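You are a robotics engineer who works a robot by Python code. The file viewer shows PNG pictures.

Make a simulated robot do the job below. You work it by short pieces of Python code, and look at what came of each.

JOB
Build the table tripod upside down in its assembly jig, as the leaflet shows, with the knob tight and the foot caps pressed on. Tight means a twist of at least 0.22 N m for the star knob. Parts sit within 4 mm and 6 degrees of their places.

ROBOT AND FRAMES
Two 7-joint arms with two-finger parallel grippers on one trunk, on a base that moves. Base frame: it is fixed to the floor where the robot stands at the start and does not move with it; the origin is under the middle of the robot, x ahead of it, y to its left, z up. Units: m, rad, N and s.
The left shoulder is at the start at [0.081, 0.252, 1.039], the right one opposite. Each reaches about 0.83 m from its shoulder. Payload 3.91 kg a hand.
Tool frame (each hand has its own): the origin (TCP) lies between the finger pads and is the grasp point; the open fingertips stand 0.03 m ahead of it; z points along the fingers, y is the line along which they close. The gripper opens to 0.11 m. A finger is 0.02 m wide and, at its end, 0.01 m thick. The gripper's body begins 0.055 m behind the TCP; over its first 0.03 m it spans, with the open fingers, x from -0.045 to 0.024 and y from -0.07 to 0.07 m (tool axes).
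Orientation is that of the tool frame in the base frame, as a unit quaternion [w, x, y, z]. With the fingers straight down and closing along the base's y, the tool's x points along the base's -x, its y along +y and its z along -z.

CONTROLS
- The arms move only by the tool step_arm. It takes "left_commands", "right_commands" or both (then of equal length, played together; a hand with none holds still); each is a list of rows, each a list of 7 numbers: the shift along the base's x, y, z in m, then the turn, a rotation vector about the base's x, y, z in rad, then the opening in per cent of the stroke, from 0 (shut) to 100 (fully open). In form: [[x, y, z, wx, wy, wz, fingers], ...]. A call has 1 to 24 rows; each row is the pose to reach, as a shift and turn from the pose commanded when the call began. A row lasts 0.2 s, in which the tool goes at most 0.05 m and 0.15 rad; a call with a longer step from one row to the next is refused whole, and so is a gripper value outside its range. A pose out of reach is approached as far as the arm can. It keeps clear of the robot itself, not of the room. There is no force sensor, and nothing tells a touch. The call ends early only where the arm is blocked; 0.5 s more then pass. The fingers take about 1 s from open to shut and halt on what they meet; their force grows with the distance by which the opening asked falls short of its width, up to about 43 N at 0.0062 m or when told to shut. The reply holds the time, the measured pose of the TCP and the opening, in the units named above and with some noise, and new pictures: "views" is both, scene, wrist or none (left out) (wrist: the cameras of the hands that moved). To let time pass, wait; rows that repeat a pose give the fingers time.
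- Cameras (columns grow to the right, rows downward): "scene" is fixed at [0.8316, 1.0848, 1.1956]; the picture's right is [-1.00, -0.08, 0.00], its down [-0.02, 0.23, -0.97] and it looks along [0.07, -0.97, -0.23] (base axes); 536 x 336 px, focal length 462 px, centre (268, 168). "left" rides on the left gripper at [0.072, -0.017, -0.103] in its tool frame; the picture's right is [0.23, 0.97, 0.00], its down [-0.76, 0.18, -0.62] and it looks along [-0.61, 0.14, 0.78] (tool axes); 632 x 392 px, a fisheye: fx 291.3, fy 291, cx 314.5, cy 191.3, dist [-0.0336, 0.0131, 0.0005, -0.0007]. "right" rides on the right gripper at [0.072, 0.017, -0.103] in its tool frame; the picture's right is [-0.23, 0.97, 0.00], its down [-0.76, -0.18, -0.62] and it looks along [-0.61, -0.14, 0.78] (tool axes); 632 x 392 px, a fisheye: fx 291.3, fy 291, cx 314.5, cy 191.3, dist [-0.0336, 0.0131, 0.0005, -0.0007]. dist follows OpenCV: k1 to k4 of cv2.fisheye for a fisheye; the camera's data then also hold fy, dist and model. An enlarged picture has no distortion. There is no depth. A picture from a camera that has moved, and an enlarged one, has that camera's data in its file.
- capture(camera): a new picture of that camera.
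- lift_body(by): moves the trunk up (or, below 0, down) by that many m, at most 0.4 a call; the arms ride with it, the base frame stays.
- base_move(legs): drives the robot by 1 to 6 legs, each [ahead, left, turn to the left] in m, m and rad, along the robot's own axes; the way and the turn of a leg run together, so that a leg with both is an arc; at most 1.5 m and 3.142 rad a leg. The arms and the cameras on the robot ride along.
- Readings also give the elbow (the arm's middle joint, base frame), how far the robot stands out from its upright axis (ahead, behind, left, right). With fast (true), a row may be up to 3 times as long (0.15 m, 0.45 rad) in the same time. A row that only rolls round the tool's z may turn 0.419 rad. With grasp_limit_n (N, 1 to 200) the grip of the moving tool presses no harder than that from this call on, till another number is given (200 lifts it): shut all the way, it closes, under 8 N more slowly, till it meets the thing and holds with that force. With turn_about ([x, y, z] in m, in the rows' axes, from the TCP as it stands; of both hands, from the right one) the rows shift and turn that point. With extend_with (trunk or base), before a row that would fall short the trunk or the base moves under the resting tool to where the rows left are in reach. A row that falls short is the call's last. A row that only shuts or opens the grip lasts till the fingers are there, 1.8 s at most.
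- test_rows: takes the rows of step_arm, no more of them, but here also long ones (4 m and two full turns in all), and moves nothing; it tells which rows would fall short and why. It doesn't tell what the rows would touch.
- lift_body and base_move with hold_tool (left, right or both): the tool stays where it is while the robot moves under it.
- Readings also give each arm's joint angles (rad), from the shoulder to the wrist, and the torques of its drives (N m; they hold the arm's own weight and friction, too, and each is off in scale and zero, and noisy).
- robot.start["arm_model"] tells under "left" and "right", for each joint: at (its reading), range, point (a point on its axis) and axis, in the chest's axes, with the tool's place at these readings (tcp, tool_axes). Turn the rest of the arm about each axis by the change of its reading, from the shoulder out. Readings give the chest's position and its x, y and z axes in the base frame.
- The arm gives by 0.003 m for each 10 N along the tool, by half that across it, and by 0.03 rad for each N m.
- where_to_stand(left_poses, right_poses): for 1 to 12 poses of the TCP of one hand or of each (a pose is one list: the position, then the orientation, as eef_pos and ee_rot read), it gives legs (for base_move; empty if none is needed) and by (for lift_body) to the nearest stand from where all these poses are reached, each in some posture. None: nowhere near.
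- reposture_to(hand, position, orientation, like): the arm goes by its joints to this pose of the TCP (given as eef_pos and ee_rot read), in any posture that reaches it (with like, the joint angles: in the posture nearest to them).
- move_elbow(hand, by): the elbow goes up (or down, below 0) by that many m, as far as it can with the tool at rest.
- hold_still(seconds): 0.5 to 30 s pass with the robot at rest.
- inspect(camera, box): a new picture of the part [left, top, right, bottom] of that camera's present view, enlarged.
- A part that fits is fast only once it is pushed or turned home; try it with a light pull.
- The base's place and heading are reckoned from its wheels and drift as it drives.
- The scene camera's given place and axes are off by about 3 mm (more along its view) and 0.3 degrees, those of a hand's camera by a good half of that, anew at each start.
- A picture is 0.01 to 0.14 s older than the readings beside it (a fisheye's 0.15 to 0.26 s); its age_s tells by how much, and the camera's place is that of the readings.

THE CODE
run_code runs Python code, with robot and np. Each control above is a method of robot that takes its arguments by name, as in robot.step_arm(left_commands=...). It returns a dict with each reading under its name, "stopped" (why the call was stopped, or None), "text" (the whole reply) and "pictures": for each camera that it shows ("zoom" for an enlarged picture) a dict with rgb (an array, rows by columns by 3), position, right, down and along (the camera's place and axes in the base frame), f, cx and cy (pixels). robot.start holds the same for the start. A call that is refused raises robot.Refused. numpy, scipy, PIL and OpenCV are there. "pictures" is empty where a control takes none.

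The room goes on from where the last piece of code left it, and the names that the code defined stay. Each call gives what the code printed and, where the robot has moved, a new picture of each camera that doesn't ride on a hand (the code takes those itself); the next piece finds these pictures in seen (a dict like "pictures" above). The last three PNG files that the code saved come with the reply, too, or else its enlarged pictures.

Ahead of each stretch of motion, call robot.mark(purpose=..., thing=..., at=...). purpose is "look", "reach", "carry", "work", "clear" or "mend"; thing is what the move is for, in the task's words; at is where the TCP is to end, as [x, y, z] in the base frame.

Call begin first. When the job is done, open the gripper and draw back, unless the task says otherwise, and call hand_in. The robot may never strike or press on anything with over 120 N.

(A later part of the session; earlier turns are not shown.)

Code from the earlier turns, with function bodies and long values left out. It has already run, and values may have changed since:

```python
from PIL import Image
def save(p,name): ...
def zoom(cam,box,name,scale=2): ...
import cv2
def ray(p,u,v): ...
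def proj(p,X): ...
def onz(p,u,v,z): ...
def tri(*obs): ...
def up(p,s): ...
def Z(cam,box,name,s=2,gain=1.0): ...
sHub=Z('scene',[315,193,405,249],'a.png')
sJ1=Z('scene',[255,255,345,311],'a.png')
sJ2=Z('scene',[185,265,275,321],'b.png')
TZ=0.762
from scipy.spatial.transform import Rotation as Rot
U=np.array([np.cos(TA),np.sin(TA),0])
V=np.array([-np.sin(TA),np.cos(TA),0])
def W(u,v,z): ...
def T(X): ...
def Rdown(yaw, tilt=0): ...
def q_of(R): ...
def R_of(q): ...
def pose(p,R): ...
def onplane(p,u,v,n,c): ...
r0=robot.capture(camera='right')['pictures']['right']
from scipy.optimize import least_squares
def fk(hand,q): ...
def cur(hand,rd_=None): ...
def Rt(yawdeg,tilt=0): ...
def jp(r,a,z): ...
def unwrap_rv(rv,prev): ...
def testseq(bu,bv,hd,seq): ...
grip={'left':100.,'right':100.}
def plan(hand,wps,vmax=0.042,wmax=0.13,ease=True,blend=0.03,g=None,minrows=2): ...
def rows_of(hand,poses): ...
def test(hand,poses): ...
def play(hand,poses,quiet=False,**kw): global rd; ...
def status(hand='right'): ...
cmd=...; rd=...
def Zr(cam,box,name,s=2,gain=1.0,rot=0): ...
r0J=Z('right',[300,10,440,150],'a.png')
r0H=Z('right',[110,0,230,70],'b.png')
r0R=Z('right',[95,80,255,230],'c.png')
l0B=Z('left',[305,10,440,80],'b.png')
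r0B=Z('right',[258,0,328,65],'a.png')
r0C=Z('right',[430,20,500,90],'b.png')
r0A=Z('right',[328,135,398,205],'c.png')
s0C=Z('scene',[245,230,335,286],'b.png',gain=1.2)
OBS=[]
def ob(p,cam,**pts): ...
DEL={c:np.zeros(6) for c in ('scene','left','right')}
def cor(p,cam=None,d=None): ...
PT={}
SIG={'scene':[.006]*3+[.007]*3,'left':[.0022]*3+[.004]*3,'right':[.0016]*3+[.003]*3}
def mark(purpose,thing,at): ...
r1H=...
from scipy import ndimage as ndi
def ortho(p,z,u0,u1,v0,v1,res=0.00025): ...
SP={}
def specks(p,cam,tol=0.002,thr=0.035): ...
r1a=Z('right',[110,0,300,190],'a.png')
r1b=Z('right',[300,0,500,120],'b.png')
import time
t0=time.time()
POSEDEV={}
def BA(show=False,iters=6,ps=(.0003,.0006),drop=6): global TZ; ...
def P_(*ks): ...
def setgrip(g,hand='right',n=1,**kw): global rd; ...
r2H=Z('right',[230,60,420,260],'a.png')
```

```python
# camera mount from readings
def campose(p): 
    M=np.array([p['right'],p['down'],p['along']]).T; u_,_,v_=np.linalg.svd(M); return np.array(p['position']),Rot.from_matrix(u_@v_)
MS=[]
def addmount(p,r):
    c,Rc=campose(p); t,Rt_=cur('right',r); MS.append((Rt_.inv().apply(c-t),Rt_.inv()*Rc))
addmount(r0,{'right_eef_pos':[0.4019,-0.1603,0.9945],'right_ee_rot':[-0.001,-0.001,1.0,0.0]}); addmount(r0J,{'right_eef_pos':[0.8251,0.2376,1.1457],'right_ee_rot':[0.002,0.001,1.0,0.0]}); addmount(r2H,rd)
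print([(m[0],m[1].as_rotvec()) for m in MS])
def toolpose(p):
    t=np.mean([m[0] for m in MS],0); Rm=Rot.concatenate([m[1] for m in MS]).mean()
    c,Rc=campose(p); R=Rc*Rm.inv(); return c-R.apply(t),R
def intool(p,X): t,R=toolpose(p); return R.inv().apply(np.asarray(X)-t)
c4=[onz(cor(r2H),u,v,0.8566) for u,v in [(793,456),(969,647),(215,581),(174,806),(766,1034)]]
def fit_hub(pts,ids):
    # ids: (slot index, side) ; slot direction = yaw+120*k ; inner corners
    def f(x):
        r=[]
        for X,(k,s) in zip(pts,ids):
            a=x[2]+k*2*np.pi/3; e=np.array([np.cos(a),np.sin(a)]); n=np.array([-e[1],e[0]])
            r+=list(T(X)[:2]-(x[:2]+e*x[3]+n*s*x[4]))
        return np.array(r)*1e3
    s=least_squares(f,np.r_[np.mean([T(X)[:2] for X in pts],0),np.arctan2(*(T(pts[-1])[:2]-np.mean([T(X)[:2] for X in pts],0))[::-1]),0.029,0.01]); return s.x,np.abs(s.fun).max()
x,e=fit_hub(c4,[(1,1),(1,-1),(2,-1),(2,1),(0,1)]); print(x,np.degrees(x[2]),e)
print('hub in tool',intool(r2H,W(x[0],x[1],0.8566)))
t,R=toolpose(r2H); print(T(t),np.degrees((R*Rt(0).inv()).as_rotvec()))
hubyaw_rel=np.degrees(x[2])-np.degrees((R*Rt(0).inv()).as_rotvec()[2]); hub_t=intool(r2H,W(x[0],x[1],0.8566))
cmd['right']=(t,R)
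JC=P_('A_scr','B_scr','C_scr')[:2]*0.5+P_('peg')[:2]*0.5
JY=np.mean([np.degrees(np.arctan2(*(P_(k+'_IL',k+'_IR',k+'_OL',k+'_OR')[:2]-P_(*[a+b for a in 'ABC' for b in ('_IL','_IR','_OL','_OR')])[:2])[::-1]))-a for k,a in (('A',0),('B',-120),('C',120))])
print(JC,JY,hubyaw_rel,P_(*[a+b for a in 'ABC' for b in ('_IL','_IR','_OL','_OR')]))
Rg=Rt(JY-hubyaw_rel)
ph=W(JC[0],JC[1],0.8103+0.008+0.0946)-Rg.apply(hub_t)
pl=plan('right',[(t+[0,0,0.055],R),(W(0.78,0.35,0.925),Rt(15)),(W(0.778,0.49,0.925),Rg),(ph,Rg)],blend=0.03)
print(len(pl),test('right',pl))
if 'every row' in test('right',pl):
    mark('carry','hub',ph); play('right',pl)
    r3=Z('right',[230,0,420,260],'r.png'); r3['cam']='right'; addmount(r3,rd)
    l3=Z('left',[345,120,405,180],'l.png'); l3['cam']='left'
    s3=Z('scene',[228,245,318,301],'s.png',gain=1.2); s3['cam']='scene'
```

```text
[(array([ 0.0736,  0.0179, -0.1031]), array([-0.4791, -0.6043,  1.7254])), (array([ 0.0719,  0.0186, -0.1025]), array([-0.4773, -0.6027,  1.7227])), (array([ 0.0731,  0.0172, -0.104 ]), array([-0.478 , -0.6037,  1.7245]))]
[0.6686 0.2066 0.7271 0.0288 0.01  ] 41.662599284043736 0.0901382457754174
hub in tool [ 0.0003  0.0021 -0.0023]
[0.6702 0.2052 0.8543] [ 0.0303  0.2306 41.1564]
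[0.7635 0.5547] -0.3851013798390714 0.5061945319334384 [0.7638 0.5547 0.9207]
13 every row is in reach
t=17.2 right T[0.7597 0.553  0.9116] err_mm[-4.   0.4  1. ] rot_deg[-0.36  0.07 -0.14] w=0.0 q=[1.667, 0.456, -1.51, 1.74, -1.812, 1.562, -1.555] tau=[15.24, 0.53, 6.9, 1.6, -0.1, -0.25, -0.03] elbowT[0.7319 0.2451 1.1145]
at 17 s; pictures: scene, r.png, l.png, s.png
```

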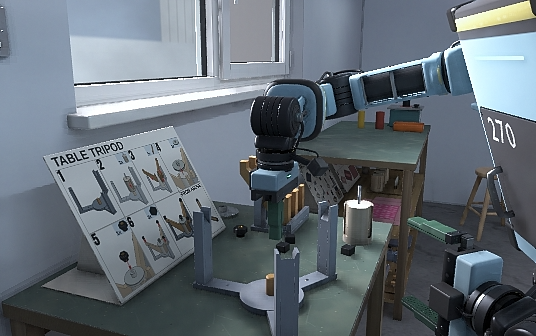

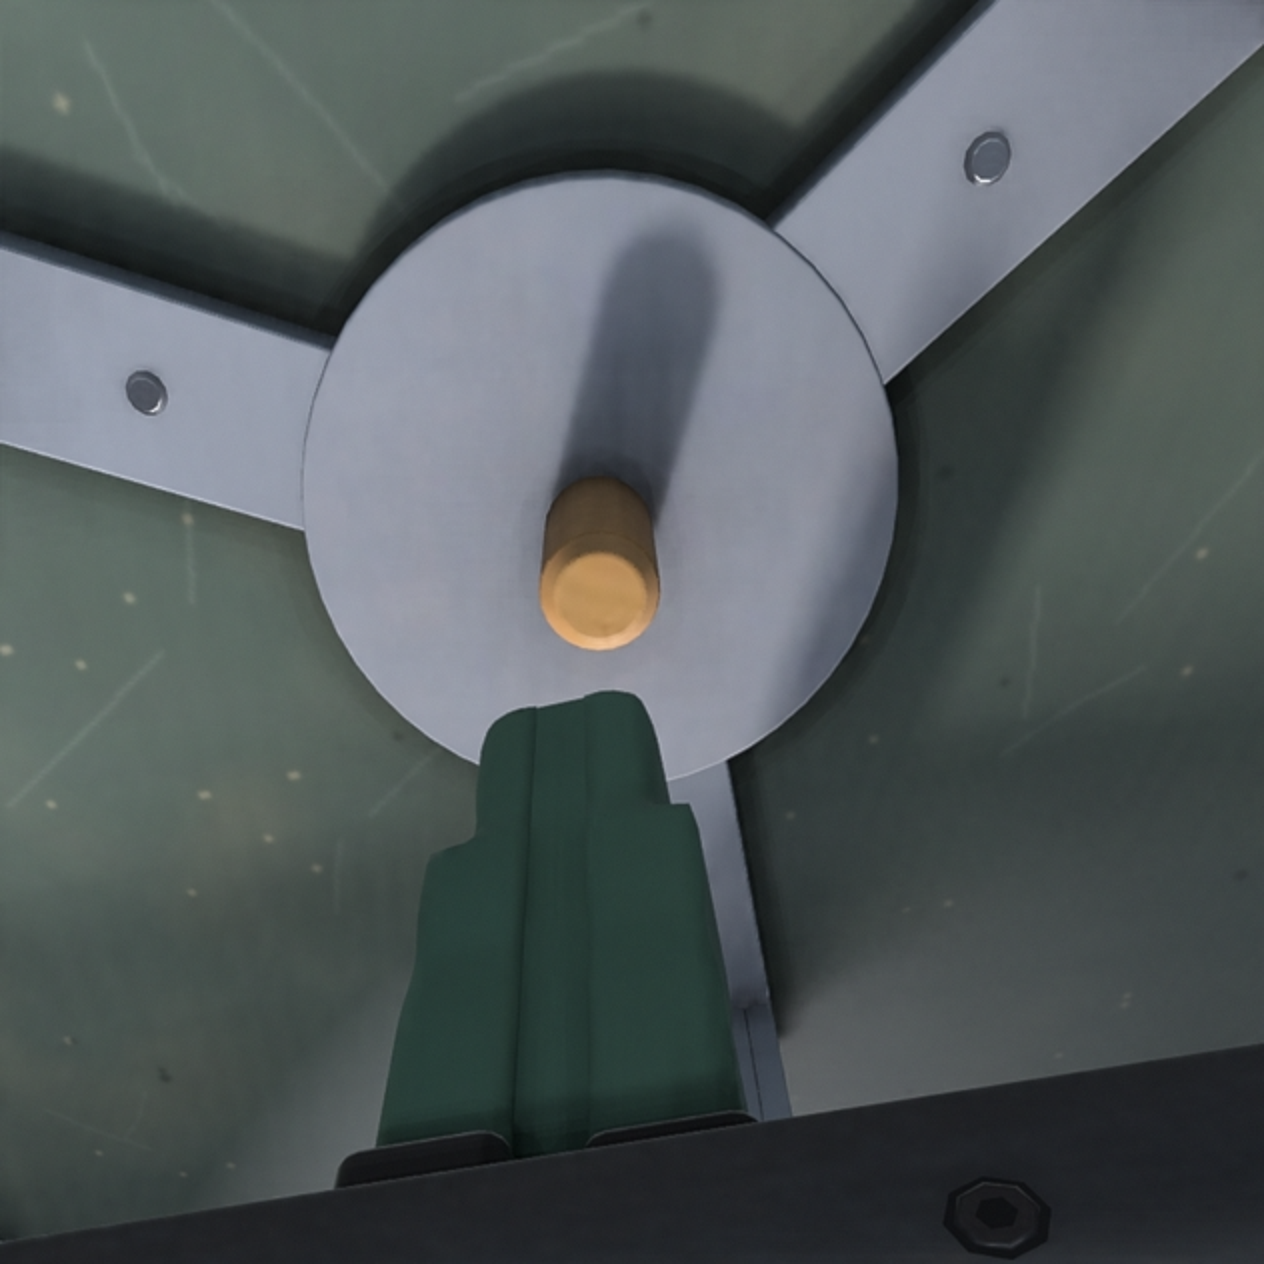

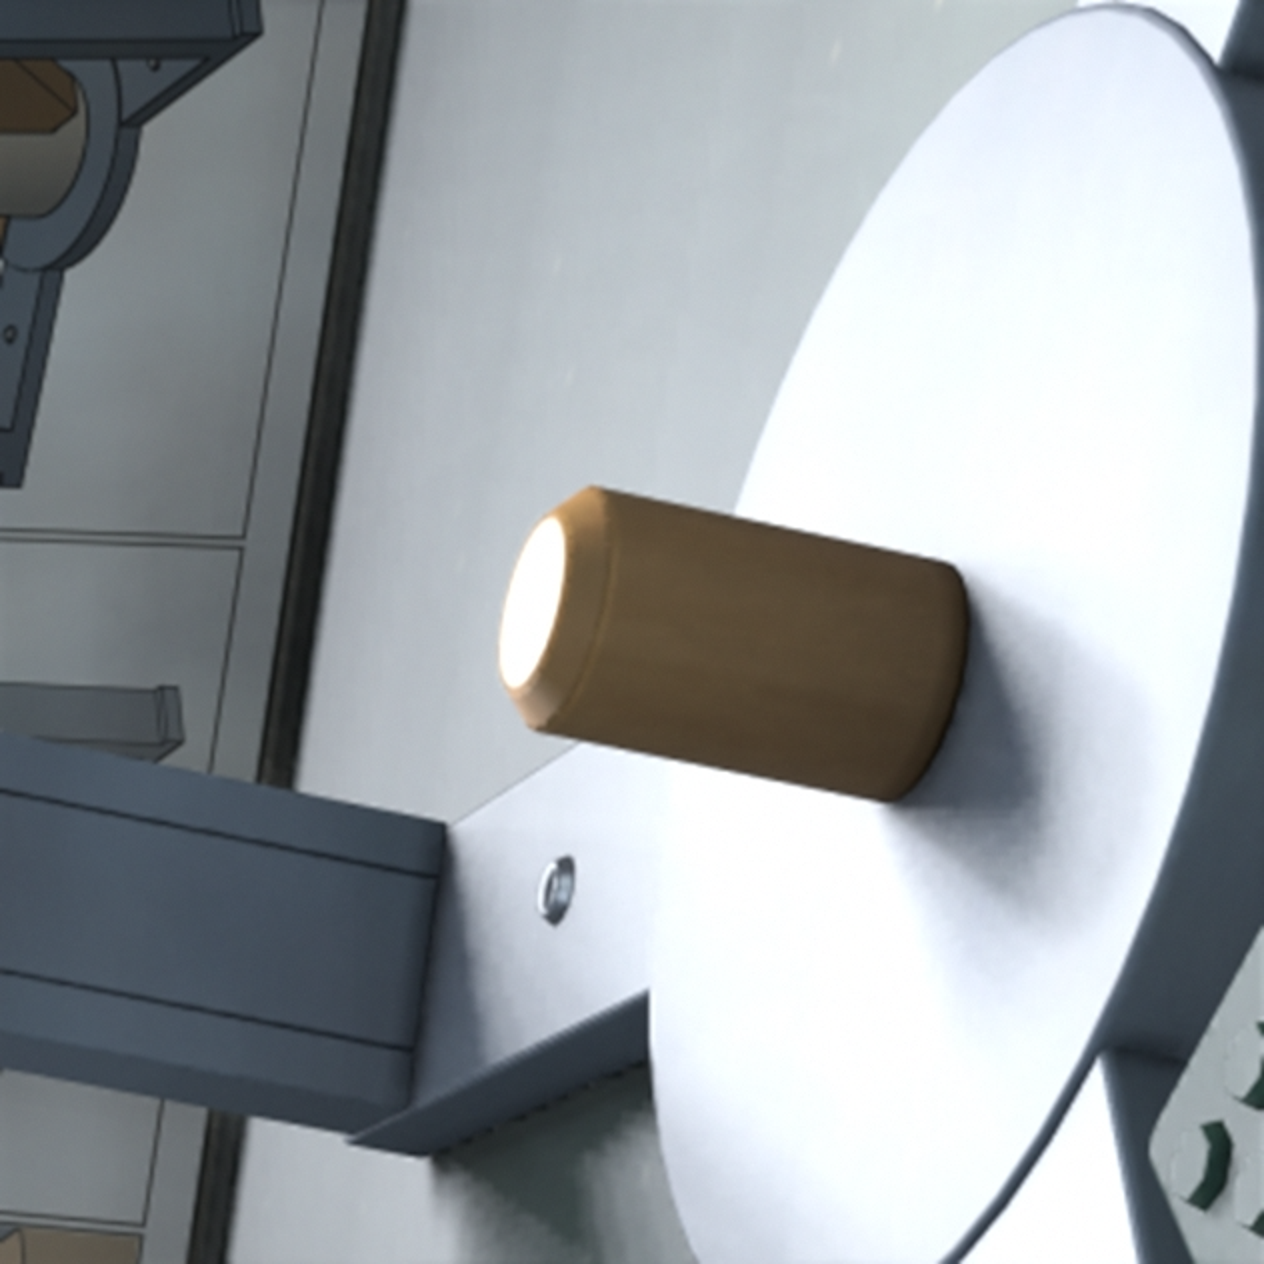

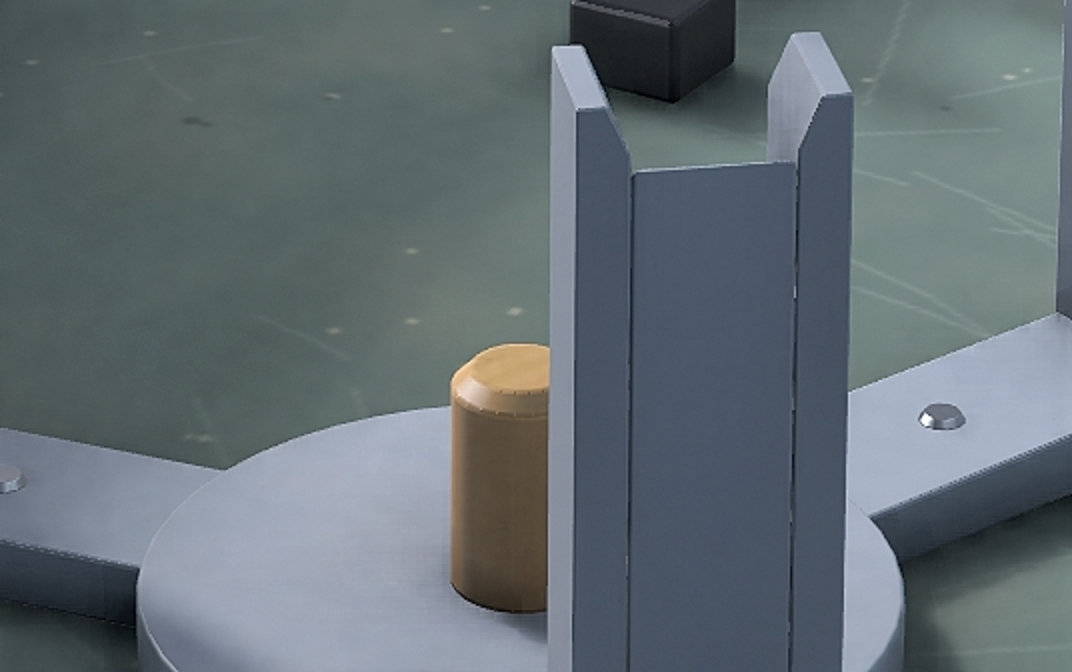

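```python
sH2=Z('scene',[315,193,405,249],'a.png'); sH2['cam']='scene'
Image.fromarray(((sH2['rgb'].astype(float)+sHub['rgb'])/2).astype(np.uint8)).save('b.png')
Rr=robot.capture(camera='right')['pictures']['right']; save(up(Rr,2),'r.png')
print(rd['text'])
print(np.round(np.array(rows_of('right',pl))[:,6],1), [np.round(T(p),3).tolist() for p,_,_ in pl])
```

```text
time_s: 17.2
left_eef_pos: [0.6739, 0.4941, 0.9181]
left_ee_rot: [0.165, -0.165, 0.688, -0.687]
left_gripper_width: 0.1099
left_joint angles: [0.173, 1.054, -0.906, 2.363, 0.637, 0.213, 1.342]
left_joint torques: [4.57, 10.25, 1.37, 8.32, -0.24, 0.92, 0.12]
left_elbow: [0.4557, 0.9299, 1.0054]
right_eef_pos: [0.8871, 0.3098, 0.9116]
right_ee_rot: [-0.001, 0.155, 0.988, -0.003]
right_gripper_width: 0.0
right_joint angles: [1.667, 0.456, -1.51, 1.74, -1.812, 1.562, -1.555]
right_joint torques: [15.24, 0.53, 6.9, 1.6, -0.1, -0.25, -0.03]
right_elbow: [0.7715, 0.0231, 1.1145]
right joints allow a turn about the tool's z of: [4.712, -1.396]
trunk travel left (down, up): [-0.45, 0.064]
robot x, y, heading: [0.4225, 0.3992, -0.001]
stands out: [0.512, 0.28, 0.602, 0.434]
chest position: [0.4522, 0.3979, 1.1997]
chest axes: [[0.9365, -0.0019, -0.3508], [0.002, 1.0, 0.0001], [0.3508, -0.0008, 0.9365]]
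[0. 0. 0. 0. 0. 0. 0. 0. 0. 0. 0. 0. 0.] [[0.67, 0.205, 0.867], [0.673, 0.209, 0.898], [0.689, 0.23, 0.912], [0.713, 0.261, 0.915], [0.736, 0.292, 0.919], [0.759, 0.322, 0.922], [0.776, 0.355, 0.924], [0.779, 0.392, 0.925], [0.779, 0.431, 0.925], [0.778, 0.469, 0.925], [0.774, 0.507, 0.921], [0.766, 0.54, 0.913], [0.764, 0.553, 0.911]]
at 17 s; pictures: a.png, b.png, r.png
```

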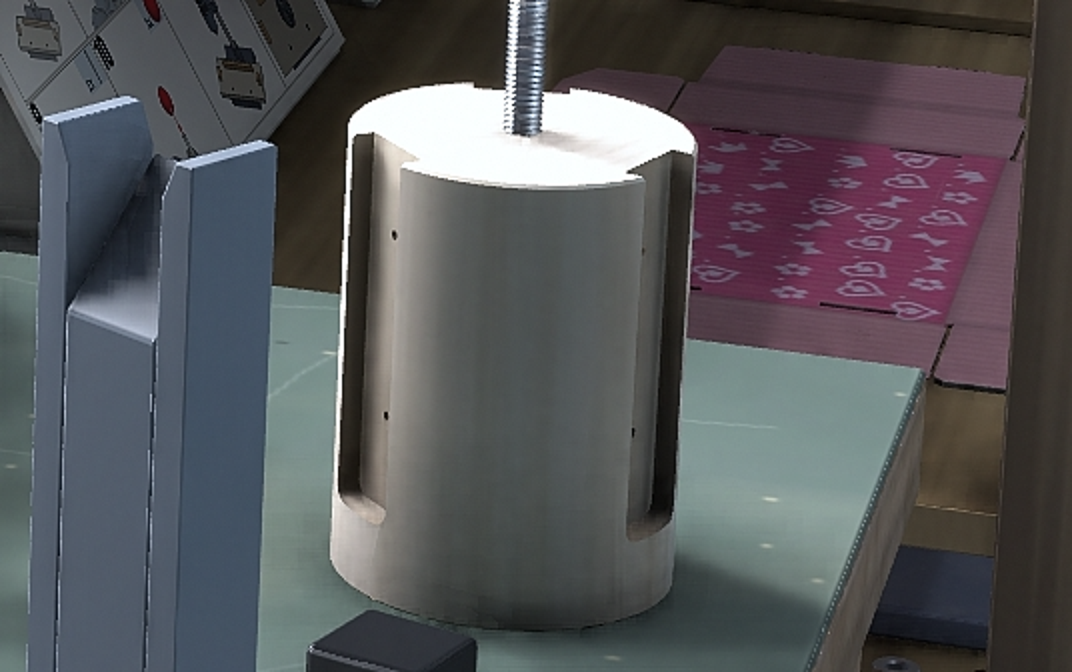

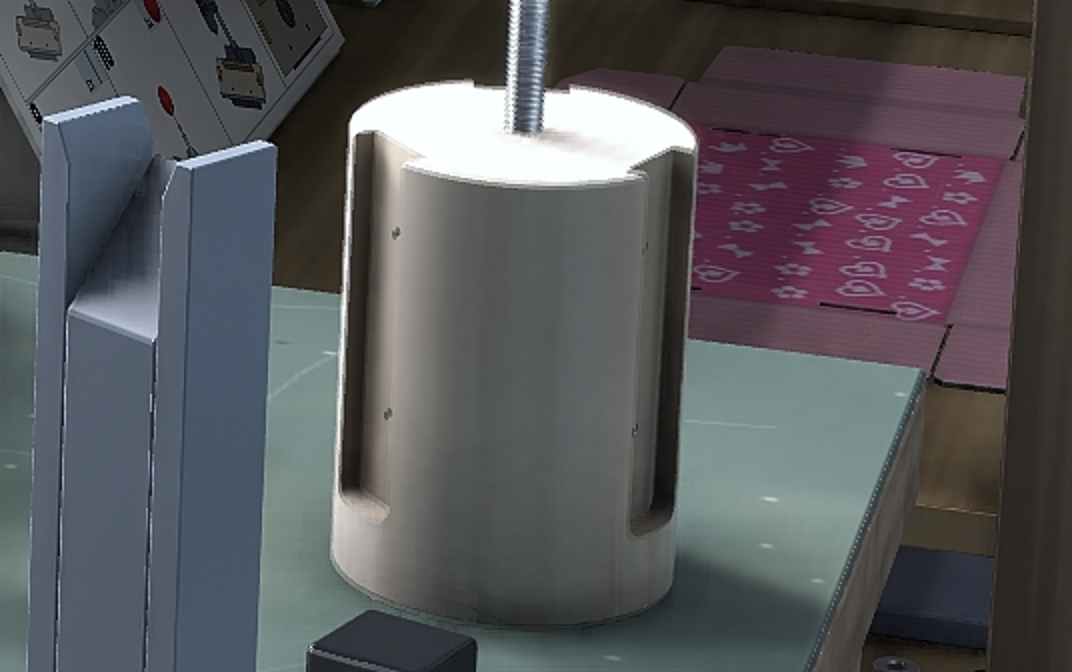

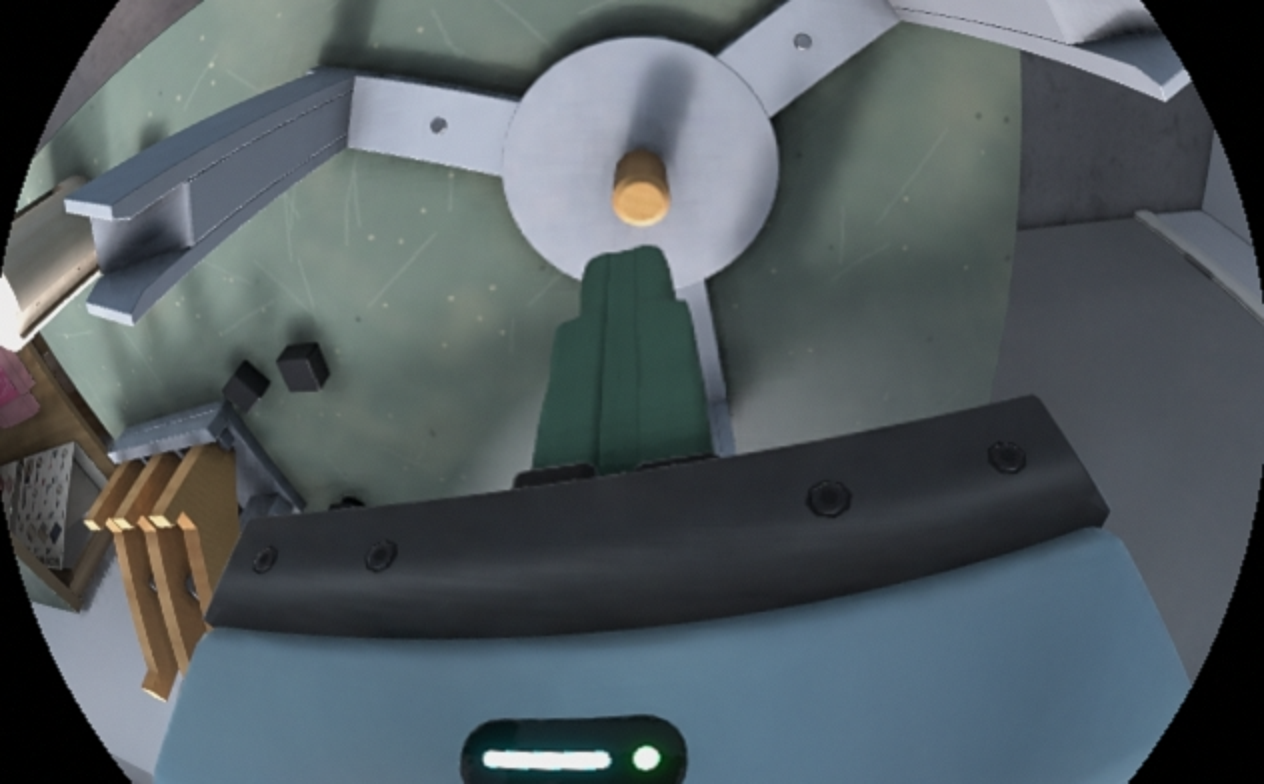

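```python
ob(r3,'right',peg=(600,594),B_scr=(146,392),C_scr=(989,159))
ob(l3,'left',peg=(532,602),A_scr=(551,889))
OBS[:]=[o for o in OBS if not(o[1]=='peg' and o[0] is r0J)]
ob(r0J,'right',peg=(550,716))
r3a=Z('right',[20,50,160,190],'a.png'); r3b=Z('right',[130,20,290,220],'b.png'); r3c=Z('right',[500,0,600,70],'c.png')
print([specks(p,'right') for p in (r3,r3a,r3b)])
BA()
print(T(toolpose(r3)[0]),r3['position'],r3a['position'])
```

```text
[(0, 85), (9, 135), (13, 116)]
n 257 median 0.4 worst [(4.1, 'right', 'peg'), (3.3, 'left', 'B_IL'), (2.6, 'scene', 'B_IR'), (2.5, 'left', 'C_OR'), (2.4, 'left', 'L3_OL')] TZ 0.7615 0.0013
scene mm [-9.63 -2.15 -8.7 ] deg [-0.035 -0.075 -0.211] sd [1.74 1.35 1.61]
left mm [-2.01 -0.33  2.36] deg [-0.118 -0.158  0.063] sd [1.32 1.26 1.17]
right mm [-0.16  1.38  2.72] deg [ 0.037 -0.023 -0.236] sd [0.89 1.02 1.15]
pose devs [[0.47, 0.08, -0.15, 0.29, 0.42, 0.17], [-0.12, 0.1, 0.08, -0.23, -0.19, 0.03], [0.01, -0.17, 0.23, -0.13, -0.02, -0.04], [-0.49, 0.14, 0.01, -0.13, -0.41, -0.29], [0.08, -0.1, -0.03, 0.18, 0.13, -0.01]]
[0.7602 0.5535 0.9116] [0.8244 0.3501 1.0149] [0.8244 0.3501 1.0149]
at 17 s; pictures: a.png, b.png, c.png
```

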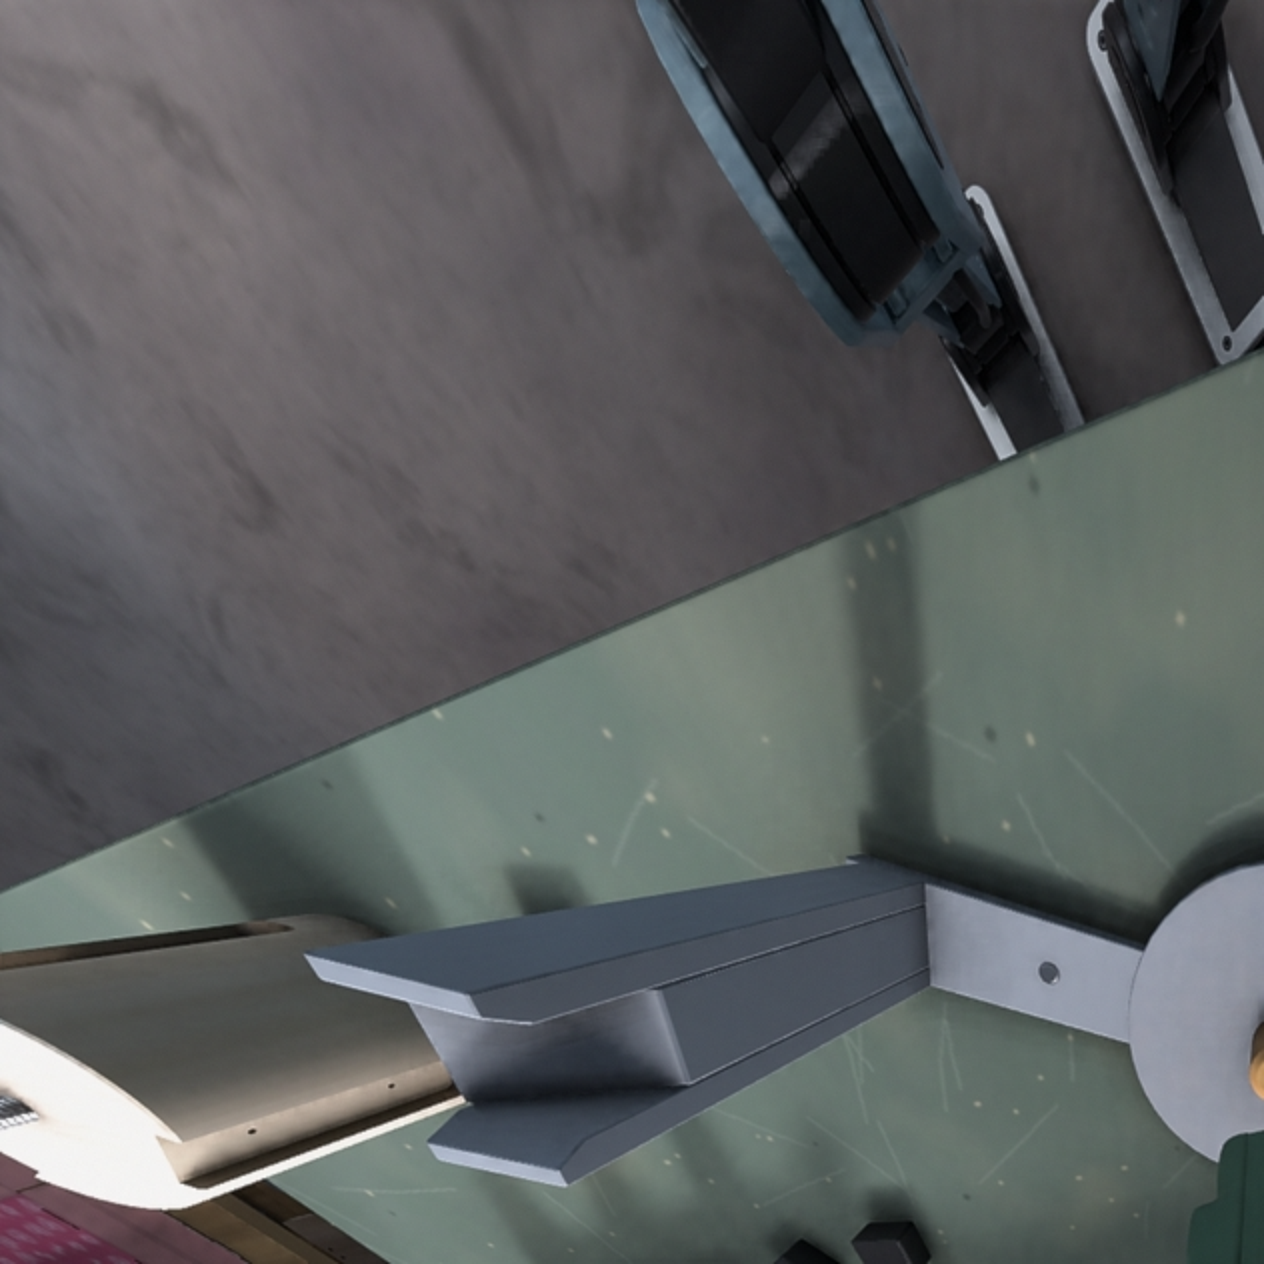

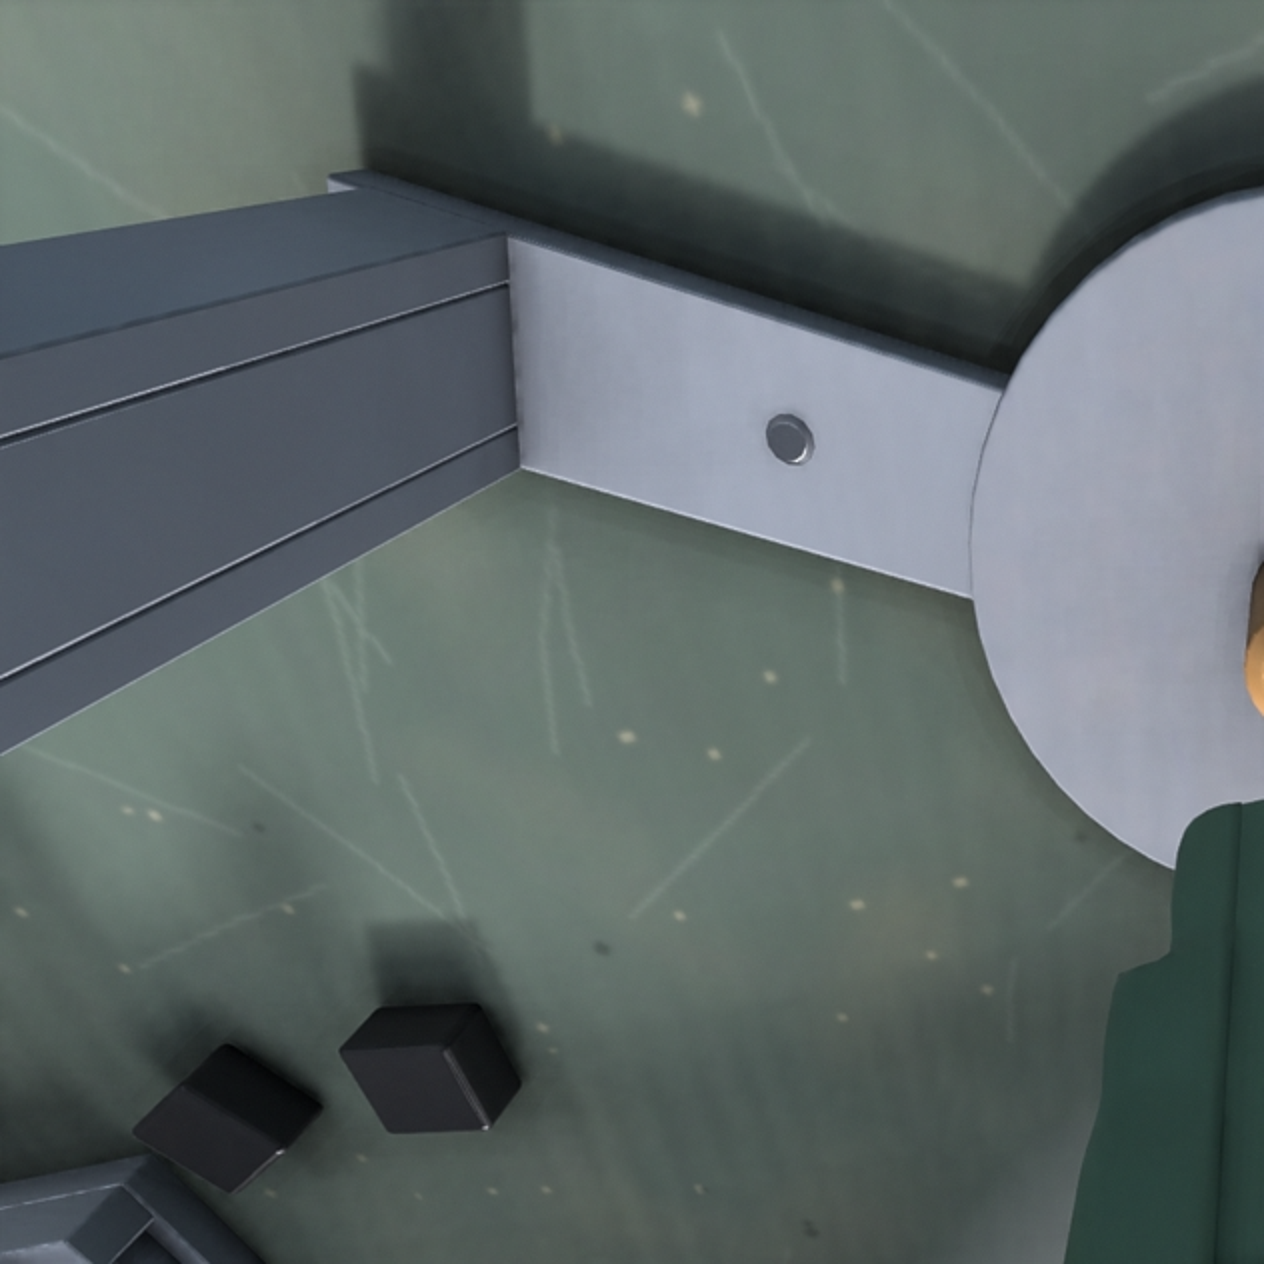

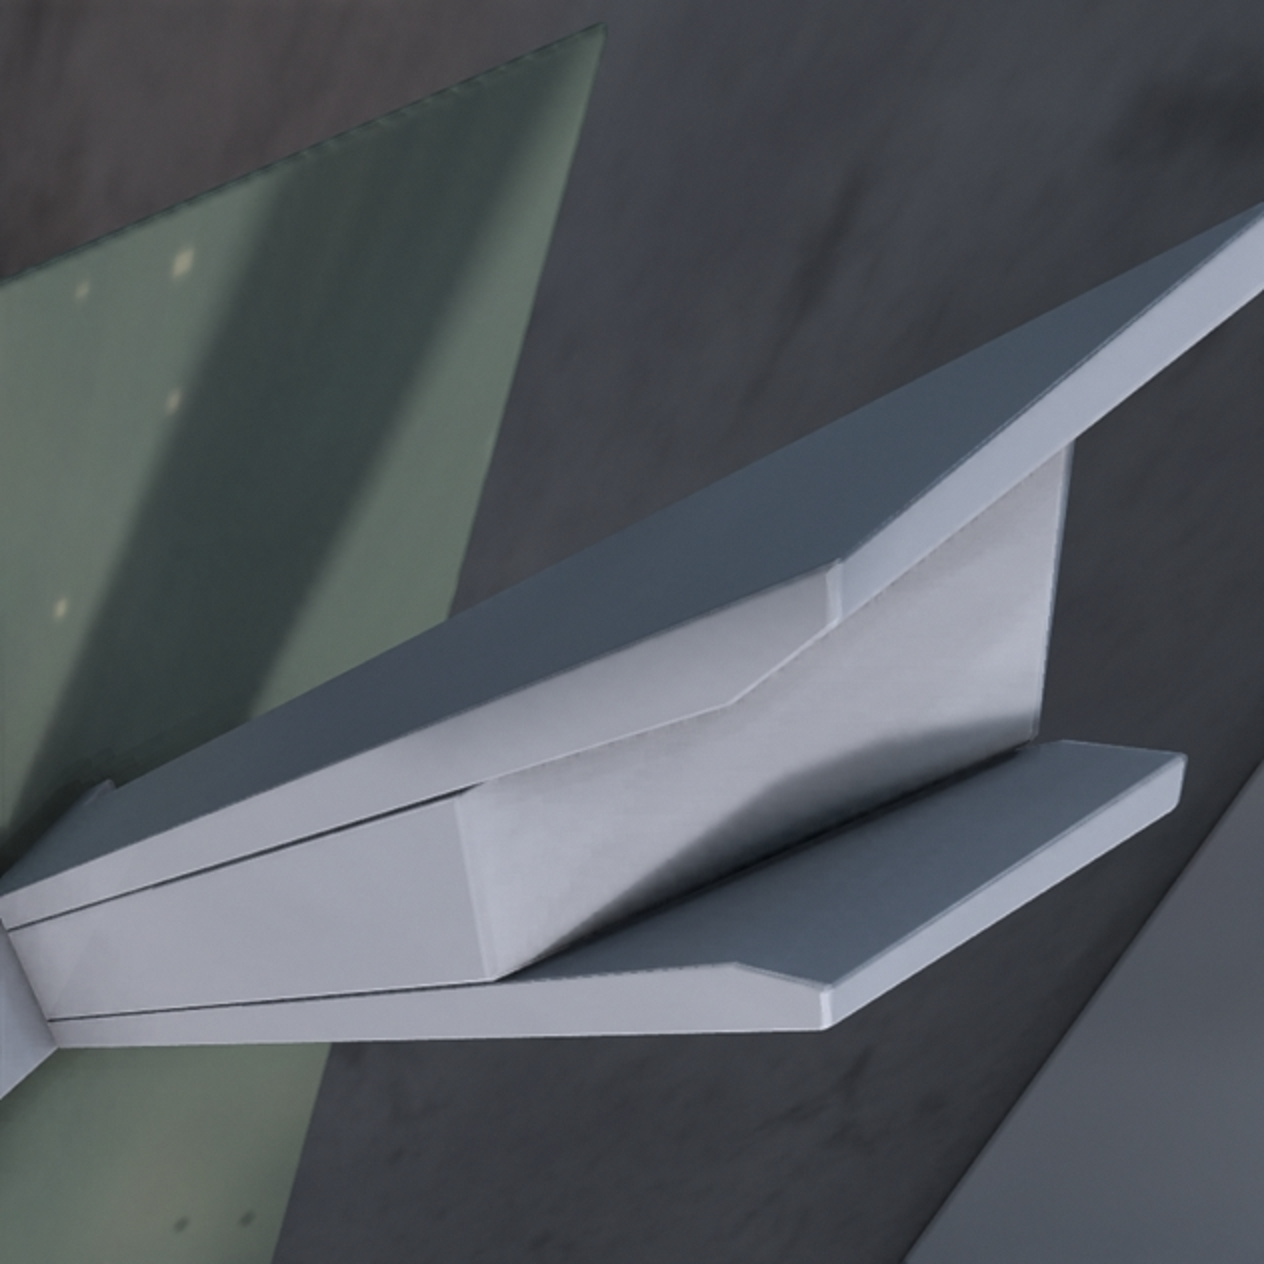

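```python
def sync(hand='right'):
    p=robot.capture(camera=hand)['pictures'][hand]; p['cam']=hand; return p
def here():
    p=sync(); addmount(p,rd); return toolpose(p)
cmd['right']=toolpose(r3)
cmd['right']=(cmd['right'][0]+W(0.002,0,0),cmd['right'][1])
print(P_('h1of','h1on','h2on','h2of','h3oa','h3ob'))
pg=W(0.6698,0.2062,0.854)
pl=plan('right',[(W(0.775,0.42,0.975),Rt(12),50),(pg+W(0.004,0.004,0.11),Rt(41),88),(pg,Rt(41),88)],blend=0.04)
print(len(pl))
if 'every row' in test('right',pl):
    mark('mend','hub',pg); play('right',pl)
    r4=Z('right',[230,60,420,260],'a.png'); r4['cam']='right'
    print(T(toolpose(r4)[0]))
    s4=Z('scene',[310,165,410,250],'b.png')
```

```text
[0.6717 0.2058 0.8562]
14
t=20.5 right T[0.6689 0.2055 0.8552] err_mm[-0.9 -0.7  1.2] rot_deg[ 0.21 -0.15  0.04] w=0.0965 q=[1.379, 1.574, -1.593, 2.335, -1.99, 1.162, -2.717] tau=[4.49, 7.13, 4.76, 2.78, -0.08, -0.18, 0.06] elbowT[ 0.5283 -0.0337  1.1758]
[0.6691 0.2049 0.8546]
at 20 s; pictures: scene, a.png, b.png
```

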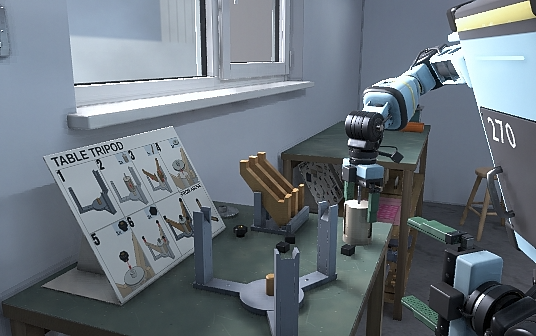

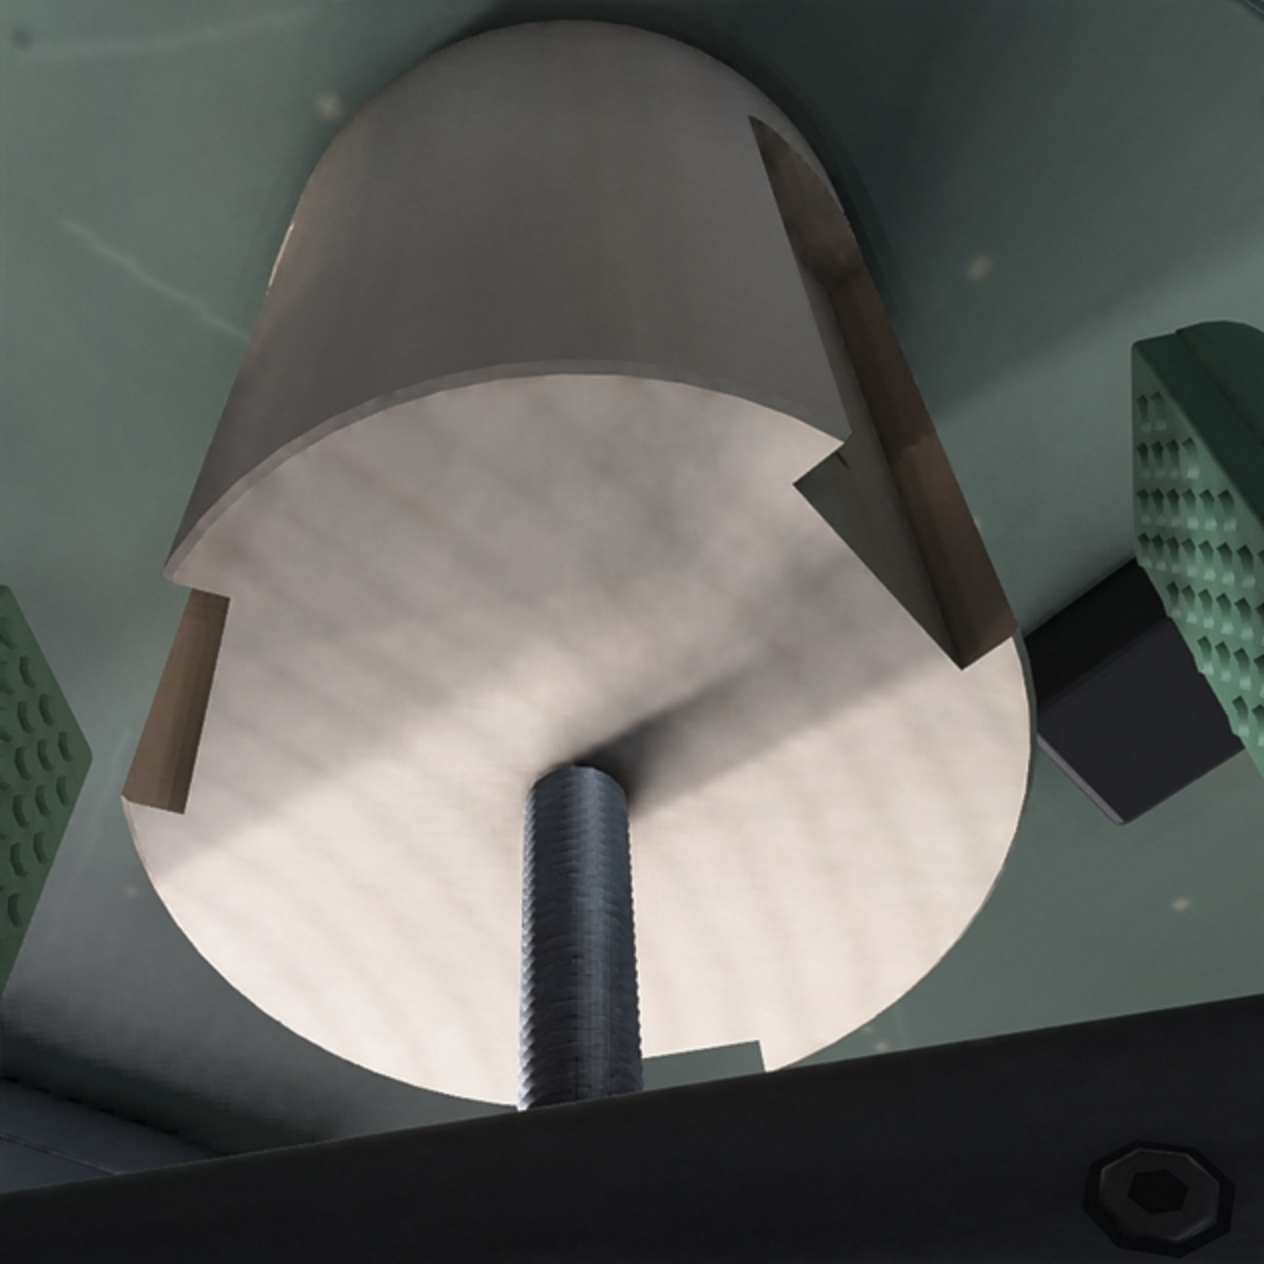

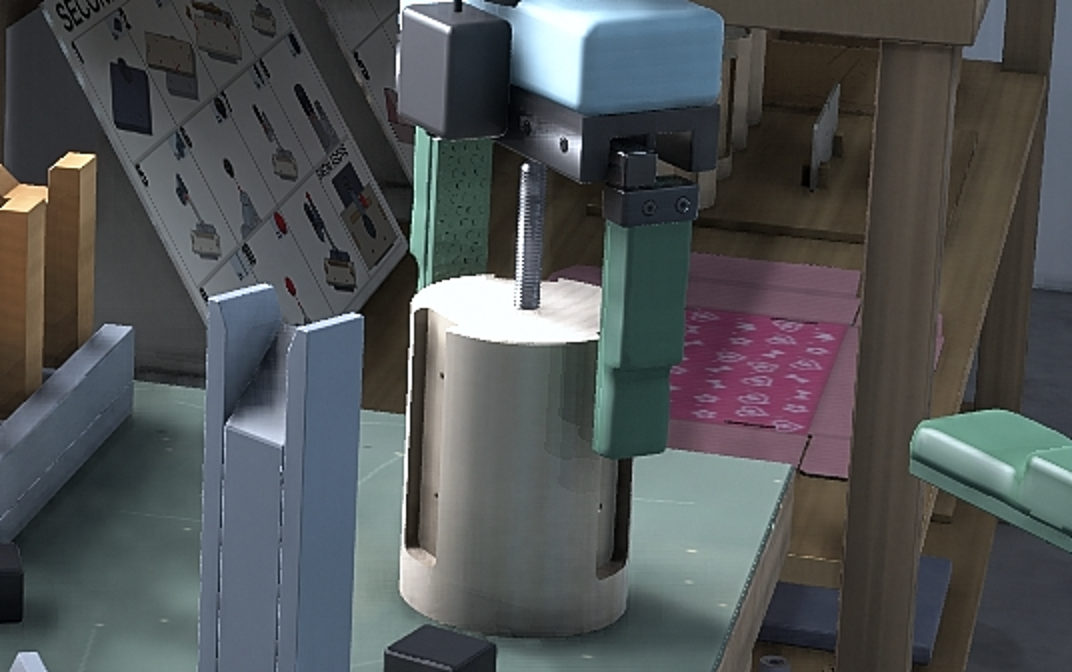

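```python
mark('mend','hub',cmd['right'][0]+[0,0,0.015])
setgrip(0,grasp_limit_n=200)
r5=Z('right',[230,60,420,260],'a.png'); r5['cam']='right'
p,R=cmd['right']
play('right',[(p+[0,0,dz],R,0) for dz in (0.002,0.006,0.011,0.015)])
r6=Z('right',[230,60,420,260],'b.png'); r6['cam']='right'
s4=Z('scene',[310,165,410,250],'c.png')
```

```text
t=21.5 right T[0.669  0.2053 0.855 ] err_mm[-0.8 -0.9  1. ] rot_deg[ 0.21 -0.15  0.04] w=0.0691 q=[1.377, 1.574, -1.593, 2.334, -1.99, 1.161, -2.719] tau=[5.16, 6.81, 4.55, 1.96, 0.01, 0.01, 0.01] elbowT[ 0.5267 -0.0355  1.175 ]
t=22.8 right T[0.6697 0.2059 0.8683] err_mm[-0.1 -0.3 -0.7] rot_deg[ 0.21 -0.15  0.04] w=0.0691 q=[1.395, 1.595, -1.566, 2.356, -1.955, 1.192, -2.73] tau=[5.95, 7.68, 5.85, 1.57, -0.04, -0.08, -0.15] elbowT[ 0.5209 -0.0362  1.1816]
at 23 s; pictures: scene, a.png, b.png, c.png
```

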